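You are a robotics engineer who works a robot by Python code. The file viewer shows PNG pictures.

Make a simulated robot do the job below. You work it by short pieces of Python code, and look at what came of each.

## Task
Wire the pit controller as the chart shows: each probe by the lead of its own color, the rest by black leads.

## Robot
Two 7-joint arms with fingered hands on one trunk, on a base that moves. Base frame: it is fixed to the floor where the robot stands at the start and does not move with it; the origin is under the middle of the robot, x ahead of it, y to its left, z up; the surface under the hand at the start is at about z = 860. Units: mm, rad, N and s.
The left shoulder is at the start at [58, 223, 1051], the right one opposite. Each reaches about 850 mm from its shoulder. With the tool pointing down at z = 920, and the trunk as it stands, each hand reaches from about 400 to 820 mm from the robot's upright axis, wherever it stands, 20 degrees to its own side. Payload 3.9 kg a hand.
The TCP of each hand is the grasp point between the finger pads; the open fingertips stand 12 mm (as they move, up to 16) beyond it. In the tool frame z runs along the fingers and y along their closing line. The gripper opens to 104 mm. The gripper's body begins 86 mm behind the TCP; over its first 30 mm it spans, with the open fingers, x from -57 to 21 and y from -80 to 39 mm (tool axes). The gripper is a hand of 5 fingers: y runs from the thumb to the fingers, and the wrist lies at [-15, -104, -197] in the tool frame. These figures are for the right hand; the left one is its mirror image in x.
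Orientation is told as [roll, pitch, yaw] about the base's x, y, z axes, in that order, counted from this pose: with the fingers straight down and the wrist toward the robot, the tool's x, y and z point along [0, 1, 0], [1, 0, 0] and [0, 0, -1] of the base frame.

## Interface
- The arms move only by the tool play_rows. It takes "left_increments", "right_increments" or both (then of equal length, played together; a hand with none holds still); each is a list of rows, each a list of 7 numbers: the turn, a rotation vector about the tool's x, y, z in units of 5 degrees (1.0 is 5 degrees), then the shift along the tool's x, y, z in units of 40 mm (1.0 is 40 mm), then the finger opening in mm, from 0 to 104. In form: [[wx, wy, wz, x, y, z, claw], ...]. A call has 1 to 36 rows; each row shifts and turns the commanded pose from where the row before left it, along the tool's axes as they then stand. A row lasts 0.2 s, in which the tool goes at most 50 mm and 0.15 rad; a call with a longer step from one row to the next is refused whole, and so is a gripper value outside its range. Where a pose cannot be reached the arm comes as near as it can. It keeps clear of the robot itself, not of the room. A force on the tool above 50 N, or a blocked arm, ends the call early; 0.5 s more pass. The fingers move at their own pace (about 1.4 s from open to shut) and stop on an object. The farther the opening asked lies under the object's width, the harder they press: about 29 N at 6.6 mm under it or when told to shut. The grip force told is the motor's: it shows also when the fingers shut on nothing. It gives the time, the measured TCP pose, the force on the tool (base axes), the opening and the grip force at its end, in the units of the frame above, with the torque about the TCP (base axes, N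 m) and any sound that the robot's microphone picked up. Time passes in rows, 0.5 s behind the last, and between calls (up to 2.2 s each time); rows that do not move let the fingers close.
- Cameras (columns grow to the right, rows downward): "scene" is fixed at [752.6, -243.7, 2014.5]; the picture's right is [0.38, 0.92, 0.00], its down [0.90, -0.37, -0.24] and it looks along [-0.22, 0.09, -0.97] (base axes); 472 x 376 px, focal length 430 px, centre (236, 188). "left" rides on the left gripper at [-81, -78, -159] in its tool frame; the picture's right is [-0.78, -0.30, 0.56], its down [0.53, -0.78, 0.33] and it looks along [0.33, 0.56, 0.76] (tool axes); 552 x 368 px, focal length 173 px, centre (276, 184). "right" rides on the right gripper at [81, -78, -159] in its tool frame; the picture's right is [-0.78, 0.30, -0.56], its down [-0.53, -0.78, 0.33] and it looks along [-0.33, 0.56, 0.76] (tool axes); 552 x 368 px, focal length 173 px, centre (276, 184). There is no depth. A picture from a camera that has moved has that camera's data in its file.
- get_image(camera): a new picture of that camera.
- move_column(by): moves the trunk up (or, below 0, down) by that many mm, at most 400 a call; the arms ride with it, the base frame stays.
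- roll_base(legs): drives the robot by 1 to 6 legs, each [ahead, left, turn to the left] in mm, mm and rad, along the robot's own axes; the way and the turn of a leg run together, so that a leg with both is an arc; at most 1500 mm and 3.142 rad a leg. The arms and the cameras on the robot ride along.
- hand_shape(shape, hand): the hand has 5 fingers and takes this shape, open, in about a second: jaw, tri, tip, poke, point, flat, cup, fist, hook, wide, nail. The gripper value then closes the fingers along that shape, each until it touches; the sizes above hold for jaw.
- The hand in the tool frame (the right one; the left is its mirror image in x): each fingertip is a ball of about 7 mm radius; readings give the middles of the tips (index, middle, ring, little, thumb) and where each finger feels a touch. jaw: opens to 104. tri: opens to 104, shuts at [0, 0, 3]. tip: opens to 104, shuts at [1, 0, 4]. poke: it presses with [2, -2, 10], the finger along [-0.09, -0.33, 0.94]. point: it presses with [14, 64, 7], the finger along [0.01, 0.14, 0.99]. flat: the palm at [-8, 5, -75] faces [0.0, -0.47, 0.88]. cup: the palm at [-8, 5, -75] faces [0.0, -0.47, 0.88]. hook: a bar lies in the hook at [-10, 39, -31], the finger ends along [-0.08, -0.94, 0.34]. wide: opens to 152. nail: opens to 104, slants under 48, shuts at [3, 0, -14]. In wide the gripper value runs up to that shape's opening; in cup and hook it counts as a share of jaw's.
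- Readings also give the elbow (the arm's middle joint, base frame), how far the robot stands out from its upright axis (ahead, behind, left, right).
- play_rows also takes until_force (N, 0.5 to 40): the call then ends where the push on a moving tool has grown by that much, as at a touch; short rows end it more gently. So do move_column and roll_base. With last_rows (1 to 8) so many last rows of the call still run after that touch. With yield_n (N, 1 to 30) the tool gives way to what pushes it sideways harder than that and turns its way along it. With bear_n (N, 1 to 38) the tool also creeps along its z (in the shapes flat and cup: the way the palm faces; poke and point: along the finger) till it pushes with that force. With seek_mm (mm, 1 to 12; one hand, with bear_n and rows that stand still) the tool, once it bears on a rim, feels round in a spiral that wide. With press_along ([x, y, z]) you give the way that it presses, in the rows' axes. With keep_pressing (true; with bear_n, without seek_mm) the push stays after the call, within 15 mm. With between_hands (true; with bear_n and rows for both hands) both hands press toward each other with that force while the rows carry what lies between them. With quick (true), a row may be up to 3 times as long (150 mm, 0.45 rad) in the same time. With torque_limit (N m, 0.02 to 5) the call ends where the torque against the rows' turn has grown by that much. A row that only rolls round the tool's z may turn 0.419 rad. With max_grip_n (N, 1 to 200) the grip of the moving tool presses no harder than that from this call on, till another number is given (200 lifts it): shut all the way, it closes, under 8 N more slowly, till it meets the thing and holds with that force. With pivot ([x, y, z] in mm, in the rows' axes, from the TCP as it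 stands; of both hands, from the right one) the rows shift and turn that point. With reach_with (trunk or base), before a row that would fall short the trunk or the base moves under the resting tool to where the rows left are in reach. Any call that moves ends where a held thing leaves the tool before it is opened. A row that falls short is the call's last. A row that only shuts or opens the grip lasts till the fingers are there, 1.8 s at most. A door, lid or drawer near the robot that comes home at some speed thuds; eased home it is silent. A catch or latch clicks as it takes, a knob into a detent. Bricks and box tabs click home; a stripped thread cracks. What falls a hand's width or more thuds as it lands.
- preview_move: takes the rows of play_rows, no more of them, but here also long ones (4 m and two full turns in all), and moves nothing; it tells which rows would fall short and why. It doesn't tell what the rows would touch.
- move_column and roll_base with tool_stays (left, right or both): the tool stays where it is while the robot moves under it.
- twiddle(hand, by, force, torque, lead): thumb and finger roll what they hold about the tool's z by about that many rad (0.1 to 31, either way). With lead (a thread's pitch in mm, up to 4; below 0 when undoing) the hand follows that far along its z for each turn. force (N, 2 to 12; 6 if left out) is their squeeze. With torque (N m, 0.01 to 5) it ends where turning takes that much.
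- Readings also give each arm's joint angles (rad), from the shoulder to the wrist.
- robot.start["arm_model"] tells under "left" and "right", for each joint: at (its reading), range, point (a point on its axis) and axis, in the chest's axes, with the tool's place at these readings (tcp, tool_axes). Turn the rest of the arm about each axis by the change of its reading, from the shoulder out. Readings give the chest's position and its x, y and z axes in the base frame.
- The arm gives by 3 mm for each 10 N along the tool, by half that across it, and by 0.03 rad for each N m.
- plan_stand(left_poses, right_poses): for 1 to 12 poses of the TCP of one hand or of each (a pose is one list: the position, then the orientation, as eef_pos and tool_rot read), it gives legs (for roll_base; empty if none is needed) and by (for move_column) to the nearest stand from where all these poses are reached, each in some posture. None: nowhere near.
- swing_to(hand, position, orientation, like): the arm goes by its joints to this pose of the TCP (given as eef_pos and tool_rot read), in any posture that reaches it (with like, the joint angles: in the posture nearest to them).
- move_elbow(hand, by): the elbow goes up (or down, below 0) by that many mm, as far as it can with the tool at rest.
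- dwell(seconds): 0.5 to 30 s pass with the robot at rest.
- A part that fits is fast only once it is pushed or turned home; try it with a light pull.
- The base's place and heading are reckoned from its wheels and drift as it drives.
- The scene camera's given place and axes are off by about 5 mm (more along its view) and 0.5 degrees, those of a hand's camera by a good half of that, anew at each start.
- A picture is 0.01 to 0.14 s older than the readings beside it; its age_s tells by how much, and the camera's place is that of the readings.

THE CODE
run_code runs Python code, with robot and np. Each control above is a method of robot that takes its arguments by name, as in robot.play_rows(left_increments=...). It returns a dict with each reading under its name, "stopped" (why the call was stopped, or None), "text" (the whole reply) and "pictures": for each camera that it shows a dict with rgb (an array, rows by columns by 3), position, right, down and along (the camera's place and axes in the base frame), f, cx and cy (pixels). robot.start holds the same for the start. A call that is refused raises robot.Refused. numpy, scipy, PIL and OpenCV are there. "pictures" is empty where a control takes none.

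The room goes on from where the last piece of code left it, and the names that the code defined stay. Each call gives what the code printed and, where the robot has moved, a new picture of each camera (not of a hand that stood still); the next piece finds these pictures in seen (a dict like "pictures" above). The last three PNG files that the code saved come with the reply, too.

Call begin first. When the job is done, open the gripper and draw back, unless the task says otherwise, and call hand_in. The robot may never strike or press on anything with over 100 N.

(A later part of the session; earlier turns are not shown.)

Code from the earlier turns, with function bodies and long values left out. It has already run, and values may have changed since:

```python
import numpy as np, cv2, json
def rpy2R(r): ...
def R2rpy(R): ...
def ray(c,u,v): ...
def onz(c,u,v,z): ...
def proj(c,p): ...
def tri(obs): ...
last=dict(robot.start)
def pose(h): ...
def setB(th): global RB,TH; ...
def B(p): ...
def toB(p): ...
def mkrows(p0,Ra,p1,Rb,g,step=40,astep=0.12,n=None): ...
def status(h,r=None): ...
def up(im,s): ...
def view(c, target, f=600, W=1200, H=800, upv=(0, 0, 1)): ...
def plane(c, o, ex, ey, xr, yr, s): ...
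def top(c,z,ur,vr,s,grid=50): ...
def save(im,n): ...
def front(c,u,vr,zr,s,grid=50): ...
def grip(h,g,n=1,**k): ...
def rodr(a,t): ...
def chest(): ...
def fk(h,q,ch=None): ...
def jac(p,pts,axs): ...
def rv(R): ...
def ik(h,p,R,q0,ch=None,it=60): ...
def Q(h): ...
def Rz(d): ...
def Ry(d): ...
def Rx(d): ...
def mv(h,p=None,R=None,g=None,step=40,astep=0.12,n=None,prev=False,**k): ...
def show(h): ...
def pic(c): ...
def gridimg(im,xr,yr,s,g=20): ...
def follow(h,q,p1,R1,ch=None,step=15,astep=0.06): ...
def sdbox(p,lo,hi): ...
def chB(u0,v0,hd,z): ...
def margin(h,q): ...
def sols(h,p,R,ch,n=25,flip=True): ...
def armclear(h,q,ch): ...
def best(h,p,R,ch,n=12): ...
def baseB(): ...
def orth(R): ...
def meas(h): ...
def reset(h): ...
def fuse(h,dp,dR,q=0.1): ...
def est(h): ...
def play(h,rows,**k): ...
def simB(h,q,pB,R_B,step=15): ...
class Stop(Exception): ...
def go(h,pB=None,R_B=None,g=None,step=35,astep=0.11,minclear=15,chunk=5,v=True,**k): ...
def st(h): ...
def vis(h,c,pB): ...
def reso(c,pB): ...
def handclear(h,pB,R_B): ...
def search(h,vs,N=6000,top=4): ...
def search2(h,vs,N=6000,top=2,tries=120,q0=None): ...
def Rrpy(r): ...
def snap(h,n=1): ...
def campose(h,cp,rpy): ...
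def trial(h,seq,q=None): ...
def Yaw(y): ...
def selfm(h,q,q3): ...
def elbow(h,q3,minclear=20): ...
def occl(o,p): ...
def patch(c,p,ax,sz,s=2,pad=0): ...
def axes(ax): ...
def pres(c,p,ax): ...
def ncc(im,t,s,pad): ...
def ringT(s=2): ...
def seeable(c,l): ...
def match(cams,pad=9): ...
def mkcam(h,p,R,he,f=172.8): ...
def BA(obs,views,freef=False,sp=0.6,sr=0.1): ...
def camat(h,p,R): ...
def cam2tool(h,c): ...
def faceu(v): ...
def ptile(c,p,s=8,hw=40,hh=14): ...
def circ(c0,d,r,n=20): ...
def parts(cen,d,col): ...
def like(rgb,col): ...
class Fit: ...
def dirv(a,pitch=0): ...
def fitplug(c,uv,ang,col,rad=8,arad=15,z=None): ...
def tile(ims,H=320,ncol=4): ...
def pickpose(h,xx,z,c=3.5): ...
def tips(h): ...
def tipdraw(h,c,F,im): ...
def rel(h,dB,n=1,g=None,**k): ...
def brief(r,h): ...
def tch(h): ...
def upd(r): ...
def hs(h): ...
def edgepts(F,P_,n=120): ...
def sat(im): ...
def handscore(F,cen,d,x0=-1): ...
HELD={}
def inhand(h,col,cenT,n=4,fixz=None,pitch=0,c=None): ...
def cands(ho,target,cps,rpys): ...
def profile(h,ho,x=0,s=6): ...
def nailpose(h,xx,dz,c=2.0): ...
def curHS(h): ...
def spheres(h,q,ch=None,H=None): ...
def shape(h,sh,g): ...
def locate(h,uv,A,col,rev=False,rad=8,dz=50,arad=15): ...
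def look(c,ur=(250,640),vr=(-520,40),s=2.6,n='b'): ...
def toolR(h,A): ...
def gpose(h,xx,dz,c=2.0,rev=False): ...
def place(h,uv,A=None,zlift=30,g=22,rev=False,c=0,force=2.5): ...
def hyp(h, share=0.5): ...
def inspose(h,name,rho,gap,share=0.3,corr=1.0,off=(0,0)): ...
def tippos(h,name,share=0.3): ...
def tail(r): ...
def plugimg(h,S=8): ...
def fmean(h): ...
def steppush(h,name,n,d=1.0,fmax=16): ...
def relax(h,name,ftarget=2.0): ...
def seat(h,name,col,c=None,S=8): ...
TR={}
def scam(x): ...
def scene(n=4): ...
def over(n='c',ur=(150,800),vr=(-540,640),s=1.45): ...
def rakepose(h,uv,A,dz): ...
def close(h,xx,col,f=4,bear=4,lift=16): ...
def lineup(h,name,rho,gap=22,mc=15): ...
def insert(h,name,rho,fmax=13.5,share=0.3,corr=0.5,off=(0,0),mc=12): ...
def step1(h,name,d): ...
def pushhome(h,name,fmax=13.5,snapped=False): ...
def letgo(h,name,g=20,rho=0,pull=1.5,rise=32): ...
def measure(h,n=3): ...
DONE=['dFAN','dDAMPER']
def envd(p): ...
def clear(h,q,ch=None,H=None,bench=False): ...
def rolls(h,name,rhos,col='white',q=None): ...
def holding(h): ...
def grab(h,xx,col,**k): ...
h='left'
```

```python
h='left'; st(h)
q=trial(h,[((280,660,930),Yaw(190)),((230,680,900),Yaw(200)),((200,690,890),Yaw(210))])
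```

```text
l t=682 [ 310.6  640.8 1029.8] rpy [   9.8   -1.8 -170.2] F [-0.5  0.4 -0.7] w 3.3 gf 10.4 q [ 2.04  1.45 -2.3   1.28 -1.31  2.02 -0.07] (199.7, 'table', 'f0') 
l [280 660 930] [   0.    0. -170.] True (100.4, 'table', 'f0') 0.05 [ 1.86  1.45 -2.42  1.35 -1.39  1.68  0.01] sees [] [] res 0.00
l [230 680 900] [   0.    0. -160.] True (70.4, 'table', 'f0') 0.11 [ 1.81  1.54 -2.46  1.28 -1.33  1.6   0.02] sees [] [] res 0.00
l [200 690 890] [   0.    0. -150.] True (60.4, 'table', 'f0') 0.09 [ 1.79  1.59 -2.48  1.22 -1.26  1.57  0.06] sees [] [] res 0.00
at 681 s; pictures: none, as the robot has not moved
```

```python
print(curHS('left').round(1))
D0=list(DONE); DONE[:]=D0+['3','5']
q=simB('left',Q('left'),np.array([440,400,1000.]),Yaw(120),step=30)[0][-1]
q=simB('left',q,np.array([440,100,960.]),Yaw(90),step=30)[0][-1]
rolls('left','4',[-20,-10,0,10,20],q=q)
DONE[:]=D0
print(TR)
```

```text
[[   3.    11.   -14.     7. ]
 [   3.    26.   -18.     7.5]
 [   5.    42.   -39.    10. ]
 [  -9.    35.   -32.    10. ]
 [   7.    42.   -60.    11. ]
 [  -9.    36.   -55.    12. ]
 [   9.    32.   -80.    13. ]
 [ -12.    32.   -80.    13. ]
 [ -30.    30.   -80.    13. ]
 [ -45.    25.   -85.    13. ]
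 [ -27.    22.   -43.    12. ]
 [  -9.     0.   -33.     9. ]
 [ -44.    20.   -55.    12. ]
 [ -40.     0.   -52.    11. ]
 [   2.   -33.   -21.     8.5]
 [   2.   -38.   -38.     9.5]
 [   3.   -44.   -55.    10.5]
 [   5.   -34.   -80.    16. ]
 [   0.     0.   -97.    22. ]
 [ -35.     0.   -97.    22. ]
 [ -12.   -38.  -116.    30. ]
 [ -15.   -68.  -148.    40. ]
 [ -15.  -104.  -197.    55. ]
 [  35.   -82.  -170.    14. ]
 [  60.   -88.  -175.    14. ]
 [  88.   -88.  -172.    26. ]]
  4 -20 False (-12.6, 'chart', 'elbow') 0.0 [ 1.23 -0.4  -2.02  0.67 -1.95  2.01 -0.45] {'table': 30, 'probe': 66, 'chart': -13, 'plug': 1}
  4 -10 True (5.2, 'plug', 'f14') 0.0 [ 1.34 -0.4  -2.17  0.72 -1.66  1.84 -0.41] {'table': 32, 'probe': 69, 'chart': 16, 'plug': -9}
  4 0 True (9.5, 'plug', 'f14') 0.13 [ 1.43 -0.27 -2.13  0.96 -1.58  1.68 -0.31] {'table': 33, 'probe': 98, 'chart': 44, 'plug': -4}
  4 10 True (9.1, 'plug', 'f1') 0.26 [ 1.46 -0.14 -2.06  1.13 -1.6   1.55 -0.27] {'table': 30, 'probe': 131, 'chart': 52, 'plug': -5}
  4 20 True (5.0, 'plug', 'f3') 0.39 [ 1.47 -0.01 -2.01  1.27 -1.62  1.41 -0.25] {'table': 26, 'probe': 165, 'chart': 54, 'plug': -9}
{'K1L': array([365.56, 446.83,  89.54]), 'K1R': array([ 361.99, -104.91,  -90.23]), 'WL': array([387.78, 295.62,  89.68]), 'WR': array([ 384.67, -256.22,  -90.16]), 'OL': array([424.43, 105.47,  89.4 ]), 'OR': array([ 418.73, -446.4 ,  -90.51]), 'K2L': array([451.23, 427.97,  89.37]), 'K2R': array([ 444.22, -123.85,  -90.8 ]), 'K3L': array([470.75, 206.62,  89.63]), 'K3R': array([ 467.28, -344.82,  -90.32]), 'K4L': array([500.66, 382.29,  89.48]), 'K4R': array([ 497.31, -169.53,  -90.42]), 'RL': array([635.45, 310.92,  90.12]), 'RR': array([ 640.16, -239.19,  -89.16]), 'GL': array([698.23, 480.61,  87.78]), 'GR': array([684.61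, -70.55, -90.73]), 'BL': array([707.98,  93.8 ,  89.46]), 'BR': array([ 704.43, -457.46,  -90.94]), 'YL': array([752.61, 426.86,  87.61]), 'YR': array([ 731.31, -119.34,  -94.29])}
at 681 s; pictures: none, as the robot has not moved
```

```python
sv=(last['left_shape'],last['right_shape']); last['left_shape']=last['right_shape']='nail'
chn=chB.__defaults__ if chB.__defaults__ else None; print(chn)
```

```text
None
at 681 s; pictures: none, as the robot has not moved
```

```python
ch=chB(66,55,0,1277); print(ch)
try:
    for n in ['RL','RR','GL','GR','BL','BR','YL','YR']:
        for hh in ('left','right'):
            for rev in (False,True):
                p,R=gpose(hh,TR[n],0,rev=rev)
                b=best(hh,p,R,ch,n=8)
                if b is not None: print(n,hh,'rev' if rev else 'nat','yaw',round(np.degrees(R2rpy(R))[2]),b[0],b[1].round(2),b[2])
finally:
    last['left_shape'],last['right_shape']=sv
print(sv)
```

```text
(array([  40.28,   55.  , 1277.  ]), array([[1., 0., 0.],
       [0., 1., 0.],
       [0., 0., 1.]]))
RL left rev yaw 0 31 [ 1.02  0.76 -1.43  1.4  -2.47  0.81 -2.18] (-34.0, 'probe', 'f21')
RR right rev yaw 1 26 [ 1.5   0.71 -2.26  1.34 -2.32  0.44 -1.82] (-21.9, 'probe', 'f21')
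GL left rev yaw -2 28 [ 1.44  0.6  -2.47  0.7  -0.42  0.29  2.66] (12.7, 'probe', 'cam')
GR right rev yaw -1 45 [ 1.27  0.37 -1.82  1.11 -2.35  0.77 -1.92] (24.5, 'table', 'f0')
BL left rev yaw -1 16 [ 1.32  0.07 -1.97  0.8  -2.14  0.71 -1.96] (15.7, 'chart', 'upper')
BL right nat yaw -1 25 [ 1.33 -0.22 -2.27  0.49 -1.76  0.65 -2.  ] (24.5, 'table', 'f0')
YR right rev yaw -4 27 [ 1.44  0.23 -2.3   0.82 -1.83  0.49 -2.  ] (5.5, 'wall', 'f4')
('nail', 'tip')
at 681 s; pictures: none, as the robot has not moved
```

```python
h='left'
go(h,(280,660,940),Yaw(190),step=25,v=False)
go(h,(190,690,905),Yaw(205),step=20); hs(h)
over(ur=(100,620),vr=(-100,860),s=1.4)
```

```text
l t=686 [190.9 689.5 903.7] rpy [  -0.     0.  -155.2] F [ 0.4 -0.7 -0.4] w 3.8 gf 10.1 q [ 1.75  1.67 -2.34  1.31 -1.4   1.64  0.04] (73.5, 'table', 'f0') 
    tips [[-4.0, 8.1, -14.0], [-2.7, -11.2, -15.6]] touch [[-4.9, 3.2, -14.2], None, None, None, [-3.4, -7.4, -13.7]] mean None {}
at 686 s; pictures: scene, left, c.png
```

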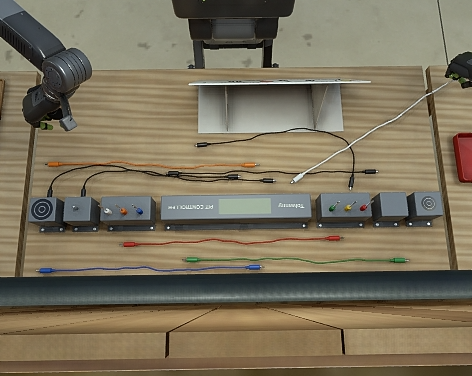

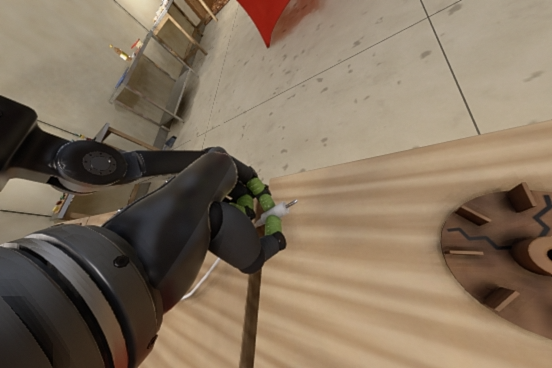

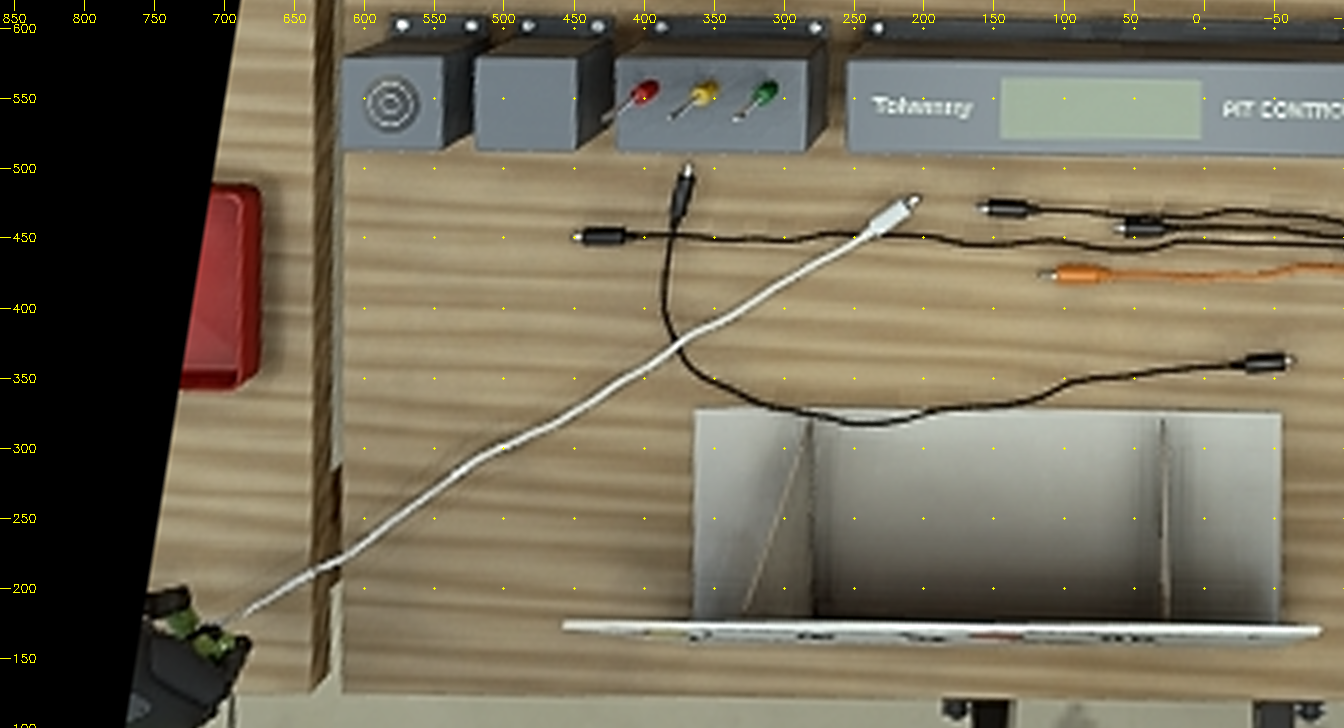

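```python
h='left'
go(h,*gpose(h,np.r_[172,682,120],22,0),step=15)
r=rel(h,[0,0,-28],n=12,until_force=2.5); st(h); print('expected',gpose(h,np.r_[172,682,120],0,0)[0].round(1))
```

```text
l t=687 [172.8 681.2 879.3] rpy [  -0.1    0.1 -149.9] F [-0.  -0.5  0.2] w 3.8 gf 10.1 q [ 1.59  1.66 -2.31  1.3  -1.29  1.53  0.08] (50.5, 'table', 'f0') 
l t=690 [172.8 679.9 853. ] rpy [  -0.     0.2 -149.9] F [-0.2 -0.6  0.6] w 3.5 gf 10.2 q [ 1.52  1.58 -2.39  1.25 -1.19  1.41  0.04] (23.5, 'table', 'f0') stopped in row 12 (left hand): the force on the tool changed by as much as was asked; the commanded pose now lies on the row's line, as far along as the tool got
expected [173.4 679.6 854.1]
at 690 s; pictures: scene, left
```

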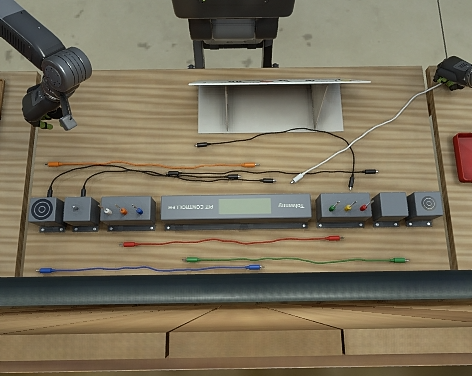

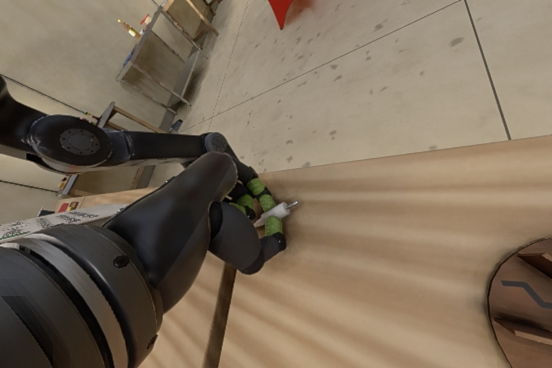

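```python
h='left'
play(h,[[0,0,0,0,0,0,22]]*2); rel(h,[0,0,40],n=3); hs(h); HELD.pop(h,None)
go(h,(330,560,960),Yaw(150),v=True)
q=Q(h)
for xx,rev,c in [((481,372,-12),False,3),((481,372,-12),False,8),((451,428,90),False,3)]:
    xx=np.array(xx,float)
    q=trial(h,[gpose(h,xx,80,c,rev),gpose(h,xx,0,c,rev)])
over(ur=(100,620),vr=(-100,760),s=1.4)
```

```text
tips [[-2.3, 17.8, -13.9], [-3.8, -19.0, -14.8]] touch None mean None {}
l t=697 [330.4 561.1 959.6] rpy [  0.1  -0.2 149.9] F [-0.1 -0.2 -0.1] w 22.2 gf 0.0 q [ 1.58  1.4  -1.97  1.81 -1.73  1.83 -0.09] (104.5, 'chart', 'wrist') 
l [475. 373. 934.] [ 0.  0. 78.] True (35.2, 'chart', 'fore') 0.18 [ 1.55  0.85 -2.04  1.93 -2.14  1.66 -0.58] sees [553] [291] res 0.07
l [475. 373. 854.] [ 0.  0. 78.] True (9.2, 'probe', 'cam') 0.38 [ 1.39  0.77 -2.09  1.77 -2.24  1.53 -0.52] sees [553] [291] res 0.24
l [470. 374. 934.] [ 0.  0. 78.] True (32.9, 'chart', 'fore') 0.18 [ 1.55  0.86 -2.04  1.94 -2.15  1.66 -0.58] sees [553] [291] res 0.04
l [470. 374. 854.] [ 0.  0. 78.] True (12.4, 'probe', 'cam') 0.38 [ 1.39  0.78 -2.09  1.79 -2.25  1.53 -0.51] sees [553] [291] res 0.13
l [451. 422. 934.] [  0.   0. 180.] True (38.9, 'probe', 'f21') 0.18 [ 1.46  0.88 -1.87  1.34 -1.27  1.76  0.44] sees [553] [142] res 0.01
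l [451. 422. 854.] [  0.   0. 180.] True (-14.8, 'probe', 'wrist') 0.28 [ 1.3   0.78 -1.9   1.17 -1.3   1.63  0.35] sees [553] [291] res 0.03
at 697 s; pictures: scene, left, c.png
```

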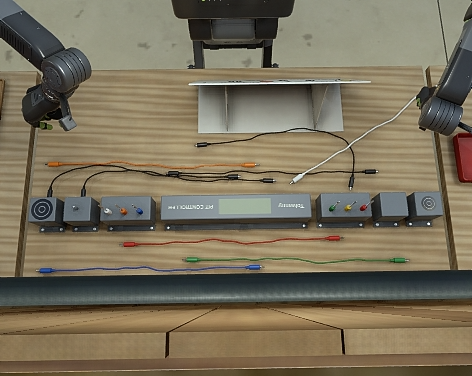

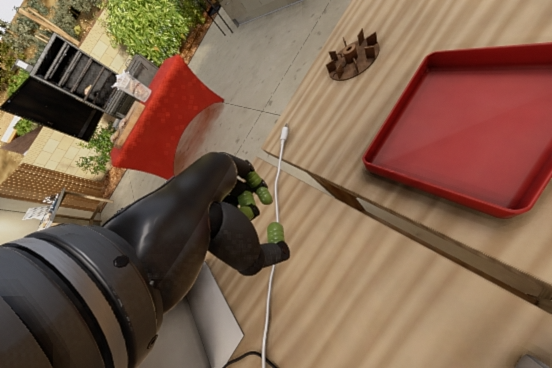

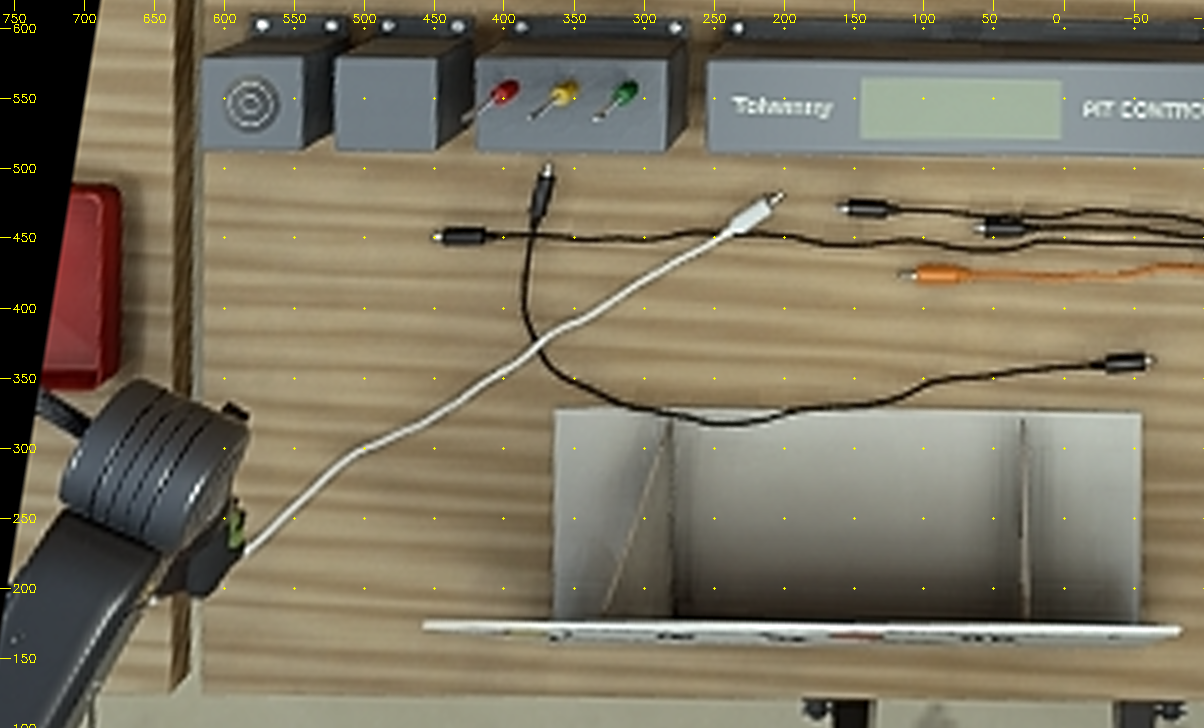

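```python
h='left'
go(h,(440,440,950),Yaw(90),v=False)
xx,im=locate(h,(481,372),-12,'black',dz=55); st(h); save(im,'a')
print(trial(h,[gpose(h,xx,0,6)]))
```

```text
plug [478.9 372.3 -14.9] score 51.33
l t=701 [460.9 376.7 909.7] rpy [-0.1 -0.  78.2] F [ 0.4 -0.4  0.4] w 22.2 gf 0.1 q [ 1.48  0.88 -2.04  1.95 -2.21  1.64 -0.55] (20.2, 'chart', 'fore') 
l [470. 375. 854.] [ 0.  0. 75.] True (10.9, 'chart', 'fore') 0.4 [ 1.37  0.8  -2.08  1.81 -2.3   1.53 -0.55] sees [553] [291] res 0.02
[ 1.37  0.8  -2.08  1.81 -2.3   1.53 -0.55]
at 701 s; pictures: scene, left, a.png
```

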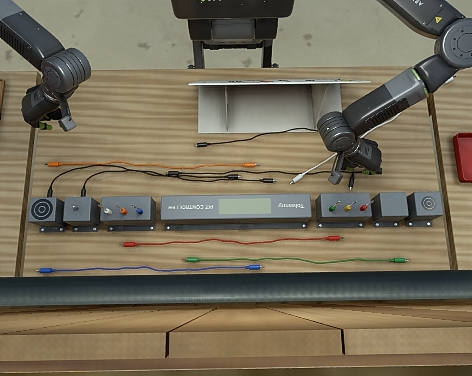

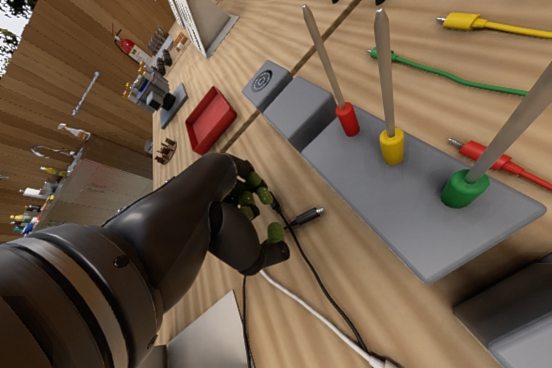

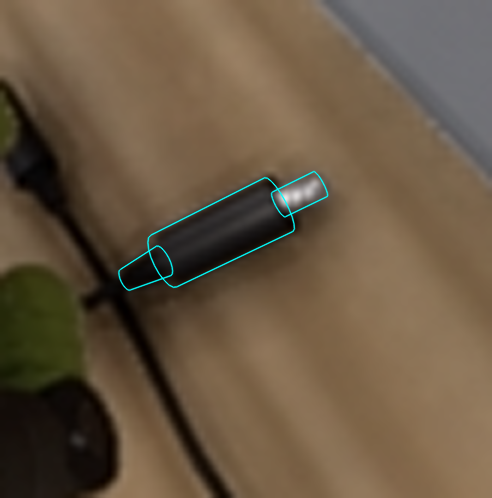

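```python
h='left'
for q3 in (-1.9,-2.2,-2.35):
    q=selfm(h,Q(h),q3)[-1]; trial(h,[gpose(h,xx,0,4)],q=q)
elbow(h,-2.25,minclear=15)
grab(h,xx,'black',c=4,mc=8)
for i in range(2): play(h,[[0,0,0,0,0,0,0]],max_grip_n=10)
hs(h)
```

```text
l [472. 374. 854.] [ 0.  0. 75.] True (6.1, 'chart', 'fore') 0.35 [ 1.28  0.83 -1.94  1.81 -2.35  1.58 -0.61] sees [553] [291] res 0.07
l [472. 374. 854.] [ 0.  0. 75.] True (17.2, 'probe', 'cam') 0.34 [ 1.48  0.75 -2.23  1.81 -2.23  1.45 -0.49] sees [553] [291] res 0.07
l [472. 374. 854.] [ 0.  0. 75.] True (17.2, 'probe', 'cam') 0.2 [ 1.57  0.69 -2.37  1.81 -2.17  1.37 -0.44] sees [553] [291] res 0.07
elbow dz 33 [ 1.4 -1.3  0.2] l t=702 [462.  376.3 909.9] rpy [-0.2  0.  78.3] F [-0.3 -0.4  0.3] w 22.2 gf 0.0 q [ 1.61  0.82 -2.22  1.95 -2.14  1.55 -0.48] (29.9, 'chart', 'fore') 
l t=705 [472.4 374.8 851.4] rpy [-0.1 -0.1 75.1] F [-0.4 -0.1  2.1] w 22.3 gf 0.0 q [ 1.46  0.76 -2.2   1.81 -2.25  1.46 -0.5 ] (16.1, 'chart', 'fore') 
    tips [[-2.3, 17.8, -13.9], [-3.8, -19.0, -14.8]] touch [[-7.2, 13.6, -6.7], None, None, None, None] mean None {}
    tips [[-2.9, 11.8, -12.9], [-3.9, -12.8, -14.7]] touch [[-5.2, 9.8, -9.9], None, None, None, [-3.1, -7.4, -15.0]] mean [0.2 0.9 3.3] {}
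l t=708 [471.8 374.7 866.5] rpy [-0.1 -0.2 75.1] F [-0.2  0.   0.3] w 7.4 gf 4.8 q [ 1.48  0.78 -2.19  1.84 -2.24  1.48 -0.51] (17.4, 'chart', 'fore') 
    tips [[-4.9, 9.9, -13.3], [-3.9, -12.8, -14.7]] touch [[-4.3, 4.7, -13.5], None, None, None, [-2.8, -7.0, -14.5]] mean None {}
    tips [[-2.4, 9.8, -13.2], [-2.2, -12.6, -14.5]] touch [[-2.8, 4.8, -13.9], None, None, None, [-4.0, -7.7, -15.5]] mean [-0.1  0.3 -0. ] {}
at 709 s; pictures: scene, left
```

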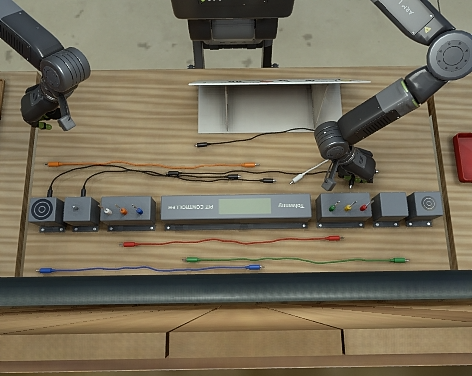

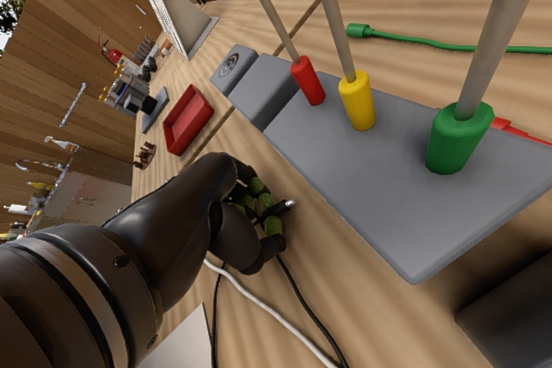

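```python
h='left'
go(h,(462,385,905),Yaw(80),step=15,v=False,minclear=12)
go(h,(410,520,930),Yaw(135),step=25,v=False,minclear=12)
go(h,(300,620,930),Yaw(190),step=25,v=False)
go(h,*gpose(h,np.r_[238,700,110],40,4),step=20); hs(h)
assert holding(h)
place(h,(238,700),110,c=4)
go(h,(380,560,980),Yaw(100))
over(ur=(100,620),vr=(-200,760),s=1.4)
```

```text
l t=719 [241.2 693.3 894.4] rpy [   0.1    0.  -160.1] F [ 0.1 -0.4  0.2] w 6.0 gf 10.0 q [ 1.38  1.49 -2.05  1.17 -1.32  1.6  -0.04] (65.3, 'table', 'f0') 
    tips [[-4.3, 9.3, -13.1], [-2.7, -12.2, -15.5]] touch [[-3.6, 5.3, -14.0], None, None, None, [-3.2, -6.9, -15.2]] mean None {}
l t=721 [241.  693.3 853. ] rpy [   0.1    0.  -160.1] F [0.7 0.3 1.8] w 6.3 gf 10.4 q [ 1.26  1.4  -2.08  1.07 -1.23  1.48 -0.09] (23.8, 'table', 'f0') 
    tips [[-2.3, 17.2, -14.1], [-1.8, -19.1, -16.2]] touch None mean None {}
l t=729 [380.1 559.1 979.5] rpy [ -0.1  -0.1 100. ] F [-0.1  0.4  0.1] w 22.9 gf 0.0 q [ 1.61  1.45 -1.96  2.02 -2.18  1.72 -0.76] (58.2, 'chart', 'wrist')
at 729 s; pictures: scene, left, c.png
```

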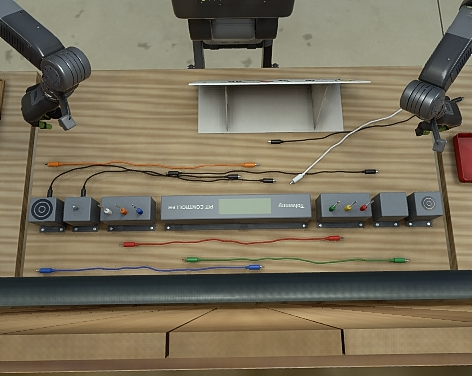

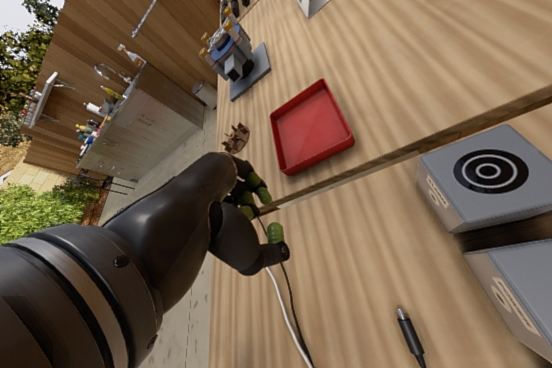

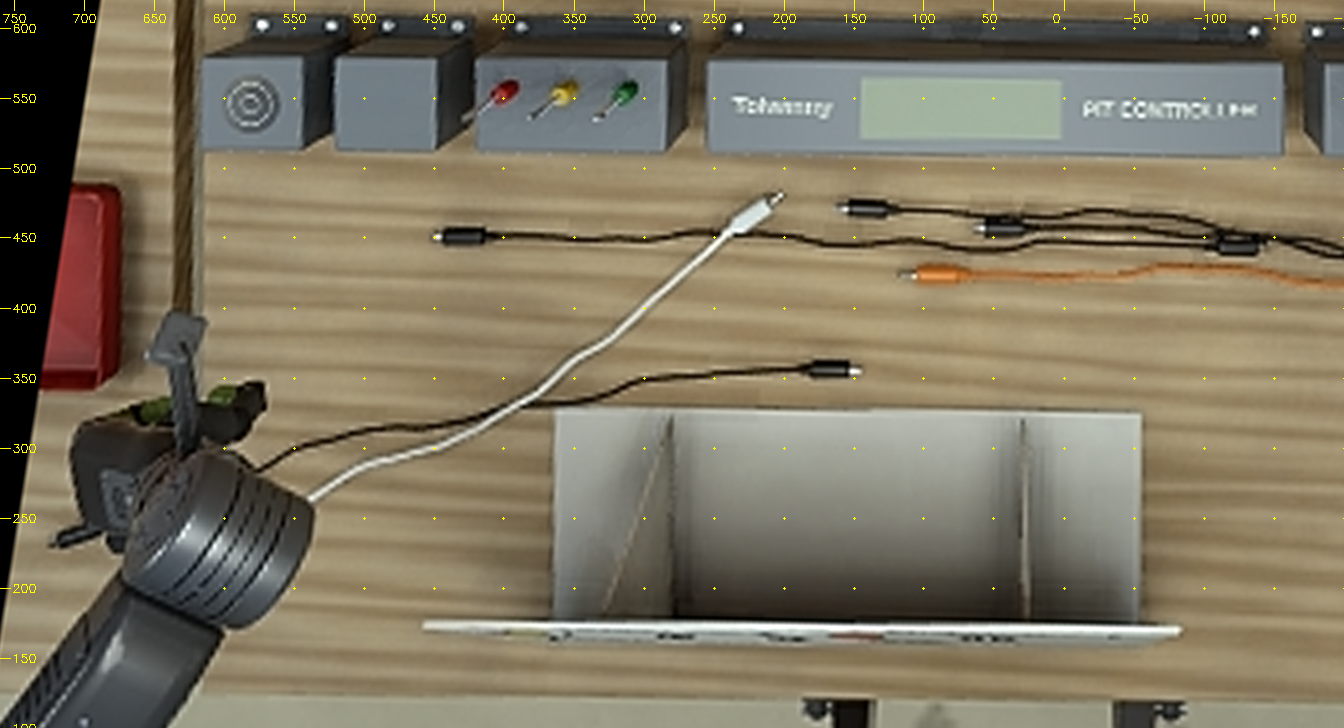

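```python
h='left'
c=snap(h,2)
save(top(c,866,(100,520),(500,1100),1.6),'b')
q=trial(h,[((440,470,960),Yaw(50)),gpose(h,np.r_[451,428,90],60,-3,True),gpose(h,np.r_[451,428,90],0,-3,True),gpose(h,np.r_[400,560,100],70,-3,True),gpose(h,np.r_[262,750,105],70,-3,True),gpose(h,np.r_[262,750,105],0,-3,True)])
```

```text
l [440 470 960] [ 0.  0. 50.] True (2.9, 'chart', 'wrist') 0.32 [ 1.57  1.37 -2.03  2.15 -2.49  1.36 -1.24] sees [553] [333] res 0.42
l [451. 434. 914.] [ 0.  0. -0.] True (-2.6, 'chart', 'wrist') 0.24 [ 1.53  1.44 -2.13  2.05 -2.57  0.64 -1.97] sees [374] [179] res 0.68
l [451. 434. 854.] [ 0.  0. -0.] True (24.5, 'table', 'f0') 0.02 [ 1.36  1.33 -2.15  1.92 -2.84  0.56 -1.69] sees [374] [291] res 1.00
l [399. 566. 924.] [ 0.  0. 10.] True (34.5, 'table', 'f0') 0.07 [ 1.51  1.75 -2.06  1.93 -2.28  0.51 -2.36] sees [553] [333] res 0.72
l [260. 756. 924.] [ 0.  0. 15.] False (84.7, 'chart', 'cam') 0.0 [-0.    1.92 -1.32  1.45 -2.15 -0.45 -2.15] sees [] [] res 0.00
l [260. 756. 854.] [ 0.  0. 15.] True (24.5, 'table', 'f0') 0.71 [ 0.02  1.72 -1.33  1.3  -2.12 -0.42 -2.24] sees [] [] res 0.00
at 729 s; pictures: b.png
```

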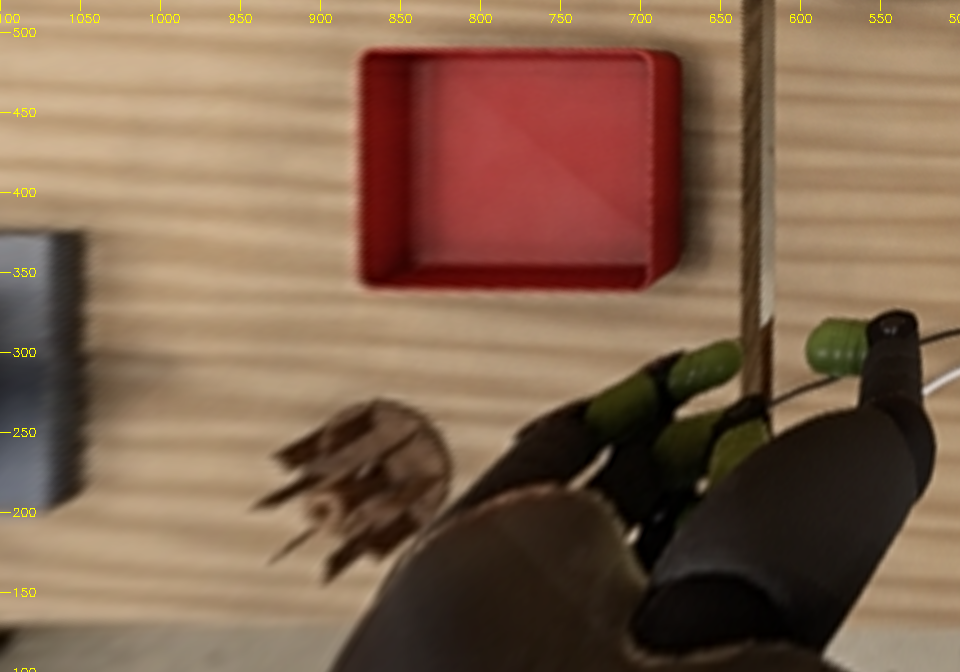

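```python
h='left'
for yw in (60,70,140,200):
    print(yw); q=trial(h,[rakepose(h,(474,430),yw-90,70),rakepose(h,(474,430),yw-90,2),rakepose(h,(432,436),yw-90,2),rakepose(h,(432,436),yw-90,60)])
```

```text
60
l [472. 431. 924.] [ 0.  0. 60.] True (14.7, 'chart', 'fore') 0.32 [ 1.5   1.1  -2.04  2.   -2.42  1.45 -0.95] sees [553] [291] res 0.24
l [472. 431. 856.] [ 0.  0. 60.] True (12.4, 'chart', 'fore') 0.35 [ 1.36  1.01 -2.08  1.87 -2.51  1.34 -0.85] sees [553] [291] res 0.77
l [430. 437. 856.] [ 0.  0. 60.] True (0.4, 'chart', 'fore') 0.27 [ 1.34  1.1  -2.11  2.   -2.59  1.37 -0.79] sees [553] [333] res 1.40
l [430. 437. 914.] [ 0.  0. 60.] True (-13.1, 'chart', 'fore') 0.3 [ 1.47  1.19 -2.08  2.12 -2.5   1.47 -0.89] sees [553] [291] res 0.74
70
l [471. 431. 924.] [ 0.  0. 70.] True (23.9, 'chart', 'fore') 0.31 [ 1.49  1.05 -2.02  1.96 -2.33  1.54 -0.82] sees [553] [291] res 0.07
l [471. 431. 856.] [ 0.  0. 70.] True (17.6, 'chart', 'fore') 0.45 [ 1.36  0.96 -2.06  1.82 -2.41  1.42 -0.73] sees [553] [291] res 0.23
l [429. 437. 856.] [ 0.  0. 70.] True (5.6, 'chart', 'fore') 0.39 [ 1.34  1.05 -2.09  1.96 -2.48  1.45 -0.67] sees [553] [333] res 1.27
l [429. 437. 914.] [ 0.  0. 70.] True (-7.1, 'chart', 'fore') 0.41 [ 1.46  1.13 -2.05  2.08 -2.4   1.55 -0.75] sees [553] [333] res 0.50
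140
l [472. 428. 924.] [  0.   0. 140.] True (29.1, 'probe', 'f21') 0.19 [ 1.42  0.82 -1.85  1.45 -1.66  1.82 -0.04] sees [553] [333] res 0.36
l [472. 428. 856.] [  0.   0. 140.] True (-17.0, 'probe', 'wrist') 0.23 [ 1.3   0.75 -1.88  1.31 -1.7   1.69 -0.07] sees [553] [374] res 0.77
l [430. 434. 856.] [  0.   0. 140.] True (1.1, 'probe', 'wrist') 0.32 [ 1.29  0.86 -1.9   1.5  -1.72  1.68  0.02] sees [553] [461] res 0.33
l [430. 434. 914.] [  0.   0. 140.] True (27.9, 'probe', 'wrist') 0.22 [ 1.4   0.93 -1.87  1.62 -1.68  1.79  0.04] sees [553] [374] res 0.14
200
l [475. 427. 924.] [   0.    0. -160.] True (28.9, 'dev', 'f14') 0.16 [ 1.35  0.85 -1.73  1.12 -1.19  1.75  0.6 ] sees [553] [291] res 0.11
l [475. 427. 856.] [   0.    0. -160.] True (7.2, 'dev', 'f20') 0.29 [ 1.23  0.76 -1.75  0.96 -1.21  1.65  0.5 ] sees [553] [374] res 0.34
l [433. 433. 856.] [   0.    0. -160.] True (18.5, 'dev', 'f20') 0.39 [ 1.22  0.9  -1.76  1.19 -1.22  1.59  0.58] sees [374] [333] res 0.42
l [433. 433. 914.] [   0.    0. -160.] True (40.6, 'probe', 'wrist') 0.33 [ 1.32  0.98 -1.74  1.32 -1.21  1.68  0.66] sees [461] [291] res 0.48
at 729 s; pictures: none, as the robot has not moved
```

```python
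h='left'
go(h,(460,500,950),Yaw(80),g=4,v=False)
elbow(h,-2.3)
q=trial(h,[rakepose(h,(472,432),-12,50),rakepose(h,(472,432),-12,2),rakepose(h,(440,438),-12,2),rakepose(h,(444,438),-12,25),rakepose(h,(440,520),30,60)])
go(h,*rakepose(h,(472,432),-12,40),v=False); go(h,*rakepose(h,(472,432),-12,12),step=12,v=False,minclear=12)
rel(h,[0,0,-10],n=4,until_force=2.5); st(h)
go(h,*rakepose(h,(438,438),-12,2),step=8,minclear=12,until_force=4)
go(h,*rakepose(h,(444,438),-12,25),step=12,v=False,minclear=12)
go(h,*rakepose(h,(420,520),40,70),g=22)
over(ur=(250,620),vr=(100,660),s=1.6)
```

```text
elbow dz 28 [ 0.1 -0.4 -0.2] l t=731 [459.6 500.2 949.5] rpy [ 0.2  0.1 80. ] F [-0.7 -0.2  0.1] w 5.1 gf 0.0 q [ 1.78  1.16 -2.28  1.92 -2.2   1.47 -0.82] (57.2, 'chart', 'fore') 
l [469. 433. 904.] [ 0.  0. 78.] True (29.9, 'probe', 'cam') 0.29 [ 1.63  0.93 -2.26  1.88 -2.2   1.46 -0.61] sees [553] [291] res 0.07
l [469. 433. 856.] [ 0.  0. 78.] True (7.1, 'probe', 'cam') 0.29 [ 1.52  0.87 -2.27  1.79 -2.25  1.38 -0.56] sees [553] [333] res 0.12
l [437. 439. 856.] [ 0.  0. 78.] True (10.8, 'chart', 'fore') 0.26 [ 1.52  0.94 -2.31  1.89 -2.3   1.4  -0.51] sees [553] [333] res 0.82
l [441. 439. 879.] [ 0.  0. 78.] True (13.1, 'chart', 'fore') 0.27 [ 1.58  0.97 -2.3   1.93 -2.27  1.44 -0.54] sees [553] [333] res 0.44
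l [438. 519. 914.] [  0.   0. 120.] True (20.4, 'chart', 'fore') 0.29 [ 1.61  1.04 -2.18  1.64 -1.85  1.6  -0.37] sees [553] [461] res 0.20
Traceback (most recent call last):
  File "code109", line 5, in <module>
    go(h,*rakepose(h,(472,432),-12,40),v=False); go(h,*rakepose(h,(472,432),-12,12),step=12,v=False,minclear=12)
                                                 ~~^^^^^^^^^^^^^^^^^^^^^^^^^^^^^^^^^^^^^^^^^^^^^^^^^^^^^^^^^^^^^
  File "code22", line 44, in go
    if cl[0]<minclear: raise Stop(f'clearance {cl} ok={ok} margin={mg:.2f}')
                       ^^^^^^^^^^^^^^^^^^^^^^^^^^^^^^^^^^^^^^^^^^^^^^^^^^^^^
Stop: clearance (8.1, 'probe', 'cam') ok=True margin=0.40
at 733 s; pictures: scene, left
```

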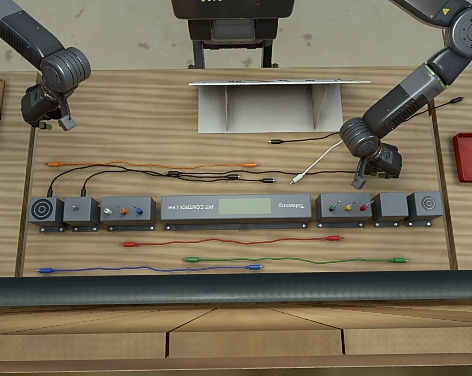

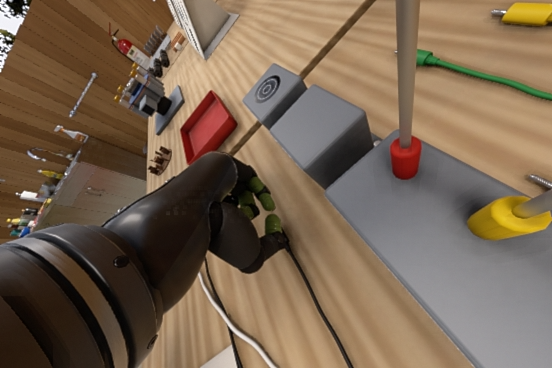

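```python
h='left'
go(h,*rakepose(h,(472,432),-20,38),v=False); go(h,*rakepose(h,(472,432),-20,11),step=12,v=False,minclear=12)
rel(h,[0,0,-9],n=4,until_force=2.5); st(h)
go(h,*rakepose(h,(438,438),-6,2),step=8,minclear=11,until_force=4)
go(h,*rakepose(h,(444,438),-4,25),step=12,v=False,minclear=11)
go(h,*rakepose(h,(440,530),40,70),g=22)
over(ur=(250,620),vr=(100,660),s=1.6)
```

```text
l t=735 [469.4 433.4 856.4] rpy [ 0.1  0.  69.8] F [ 0.5 -0.4  0.3] w 5.2 gf 0.1 q [ 1.46  0.95 -2.19  1.84 -2.38  1.37 -0.69] (19.6, 'chart', 'fore') 
l t=737 [434.9 438.  856.7] rpy [-0.2  0.1 84.1] F [ 0.9 -0.7 -1.3] w 5.1 gf 0.1 q [ 1.42  0.98 -2.15  1.88 -2.29  1.49 -0.49] (12.1, 'chart', 'fore') 
l t=741 [437.8 527.8 924.3] rpy [ -0.    0.1 130. ] F [ 0.6  0.4 -0.2] w 21.4 gf 0.0 q [ 1.51  1.08 -1.99  1.57 -1.82  1.71 -0.32] (75.2, 'dev', 'f14')
at 741 s; pictures: scene, left, c.png
```

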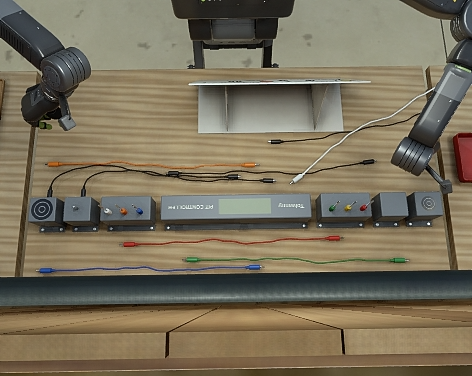

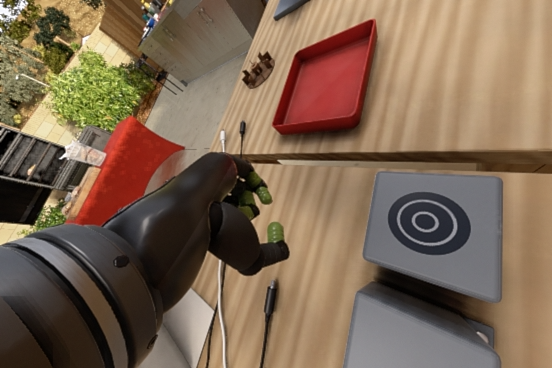

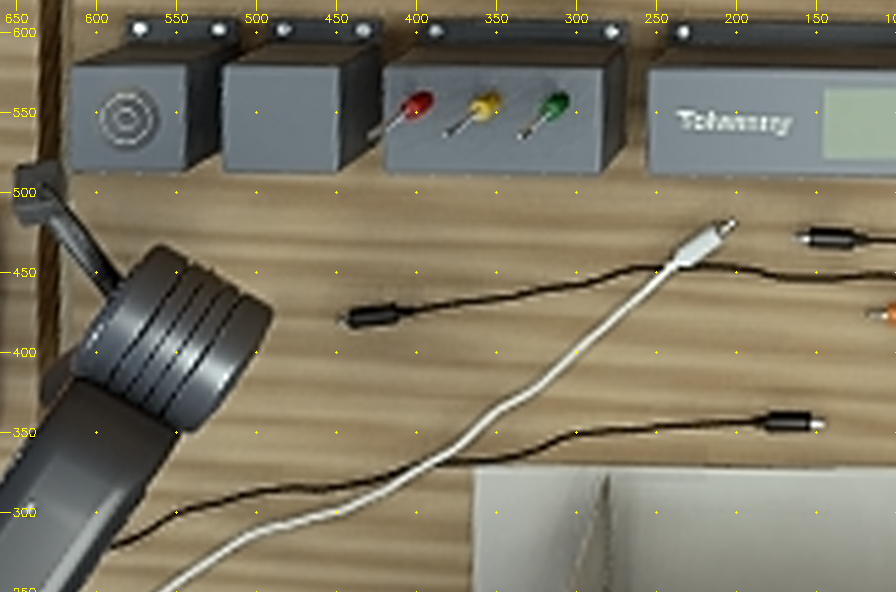

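```python
h='left'
go(h,(425,470,930),Yaw(180),v=False)
xx,im=locate(h,(423,427),97,'black'); save(im,'a')
grab(h,xx,'black',c=3,mc=8)
for i in range(2): play(h,[[0,0,0,0,0,0,0]],max_grip_n=10)
assert holding(h)
go(h,(400,500,915),Yaw(190),step=25,v=False)
go(h,(275,640,925),Yaw(195),step=25,v=False)
go(h,*gpose(h,np.r_[268,755,98],50,3),step=20); hs(h)
over(ur=(100,620),vr=(-200,760),s=1.4)
```

```text
plug [423.  427.5  97.6] score 55.39
l t=748 [423.5 421.9 853.7] rpy [   0.1    0.  -172.5] F [ 1.2  0.2 -0.5] w 22.7 gf 0.0 q [ 1.28  0.89 -1.87  1.3  -1.28  1.58  0.49] (10.8, 'probe', 'wrist') stopped in row 6 (left hand): the force on the tool changed by as much as was asked; the commanded pose now lies on the row's line, as far along as the tool got
    tips [[-3.6, 18.2, -14.0], [-2.8, -18.8, -15.7]] touch None mean None {}
    tips [[-3.7, 9.5, -14.0], [-2.8, -12.9, -14.3]] touch [[-3.5, 7.1, -12.0], None, None, None, [-2.6, -7.5, -15.1]] mean [-0.1 -0.2  1.2] {}
l t=751 [423.5 422.  866.2] rpy [   0.1    0.  -172.3] F [-0.3  0.1 -0.4] w 6.7 gf 4.8 q [ 1.31  0.91 -1.87  1.33 -1.27  1.6   0.51] (16.5, 'probe', 'wrist') 
    tips [[-3.1, 9.9, -13.6], [-2.8, -12.9, -14.3]] touch [[-3.2, 5.3, -12.8], None, None, None, [-2.2, -6.6, -13.6]] mean None {}
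l t=758 [267.6 749.2 904. ] rpy [   0.1   -0.  -171.9] F [ 0.2 -0.2 -0.5] w 6.3 gf 10.0 q [ 1.34  1.36 -2.01  0.9  -1.41  1.64 -0.37] (75.1, 'table', 'f0') 
    tips [[-4.4, 9.0, -13.7], [-3.1, -12.6, -15.1]] touch [[-2.9, 4.2, -13.2], None, None, None, [-3.0, -7.3, -14.6]] mean None {}
at 758 s; pictures: scene, right, left, a.png, c.png
```

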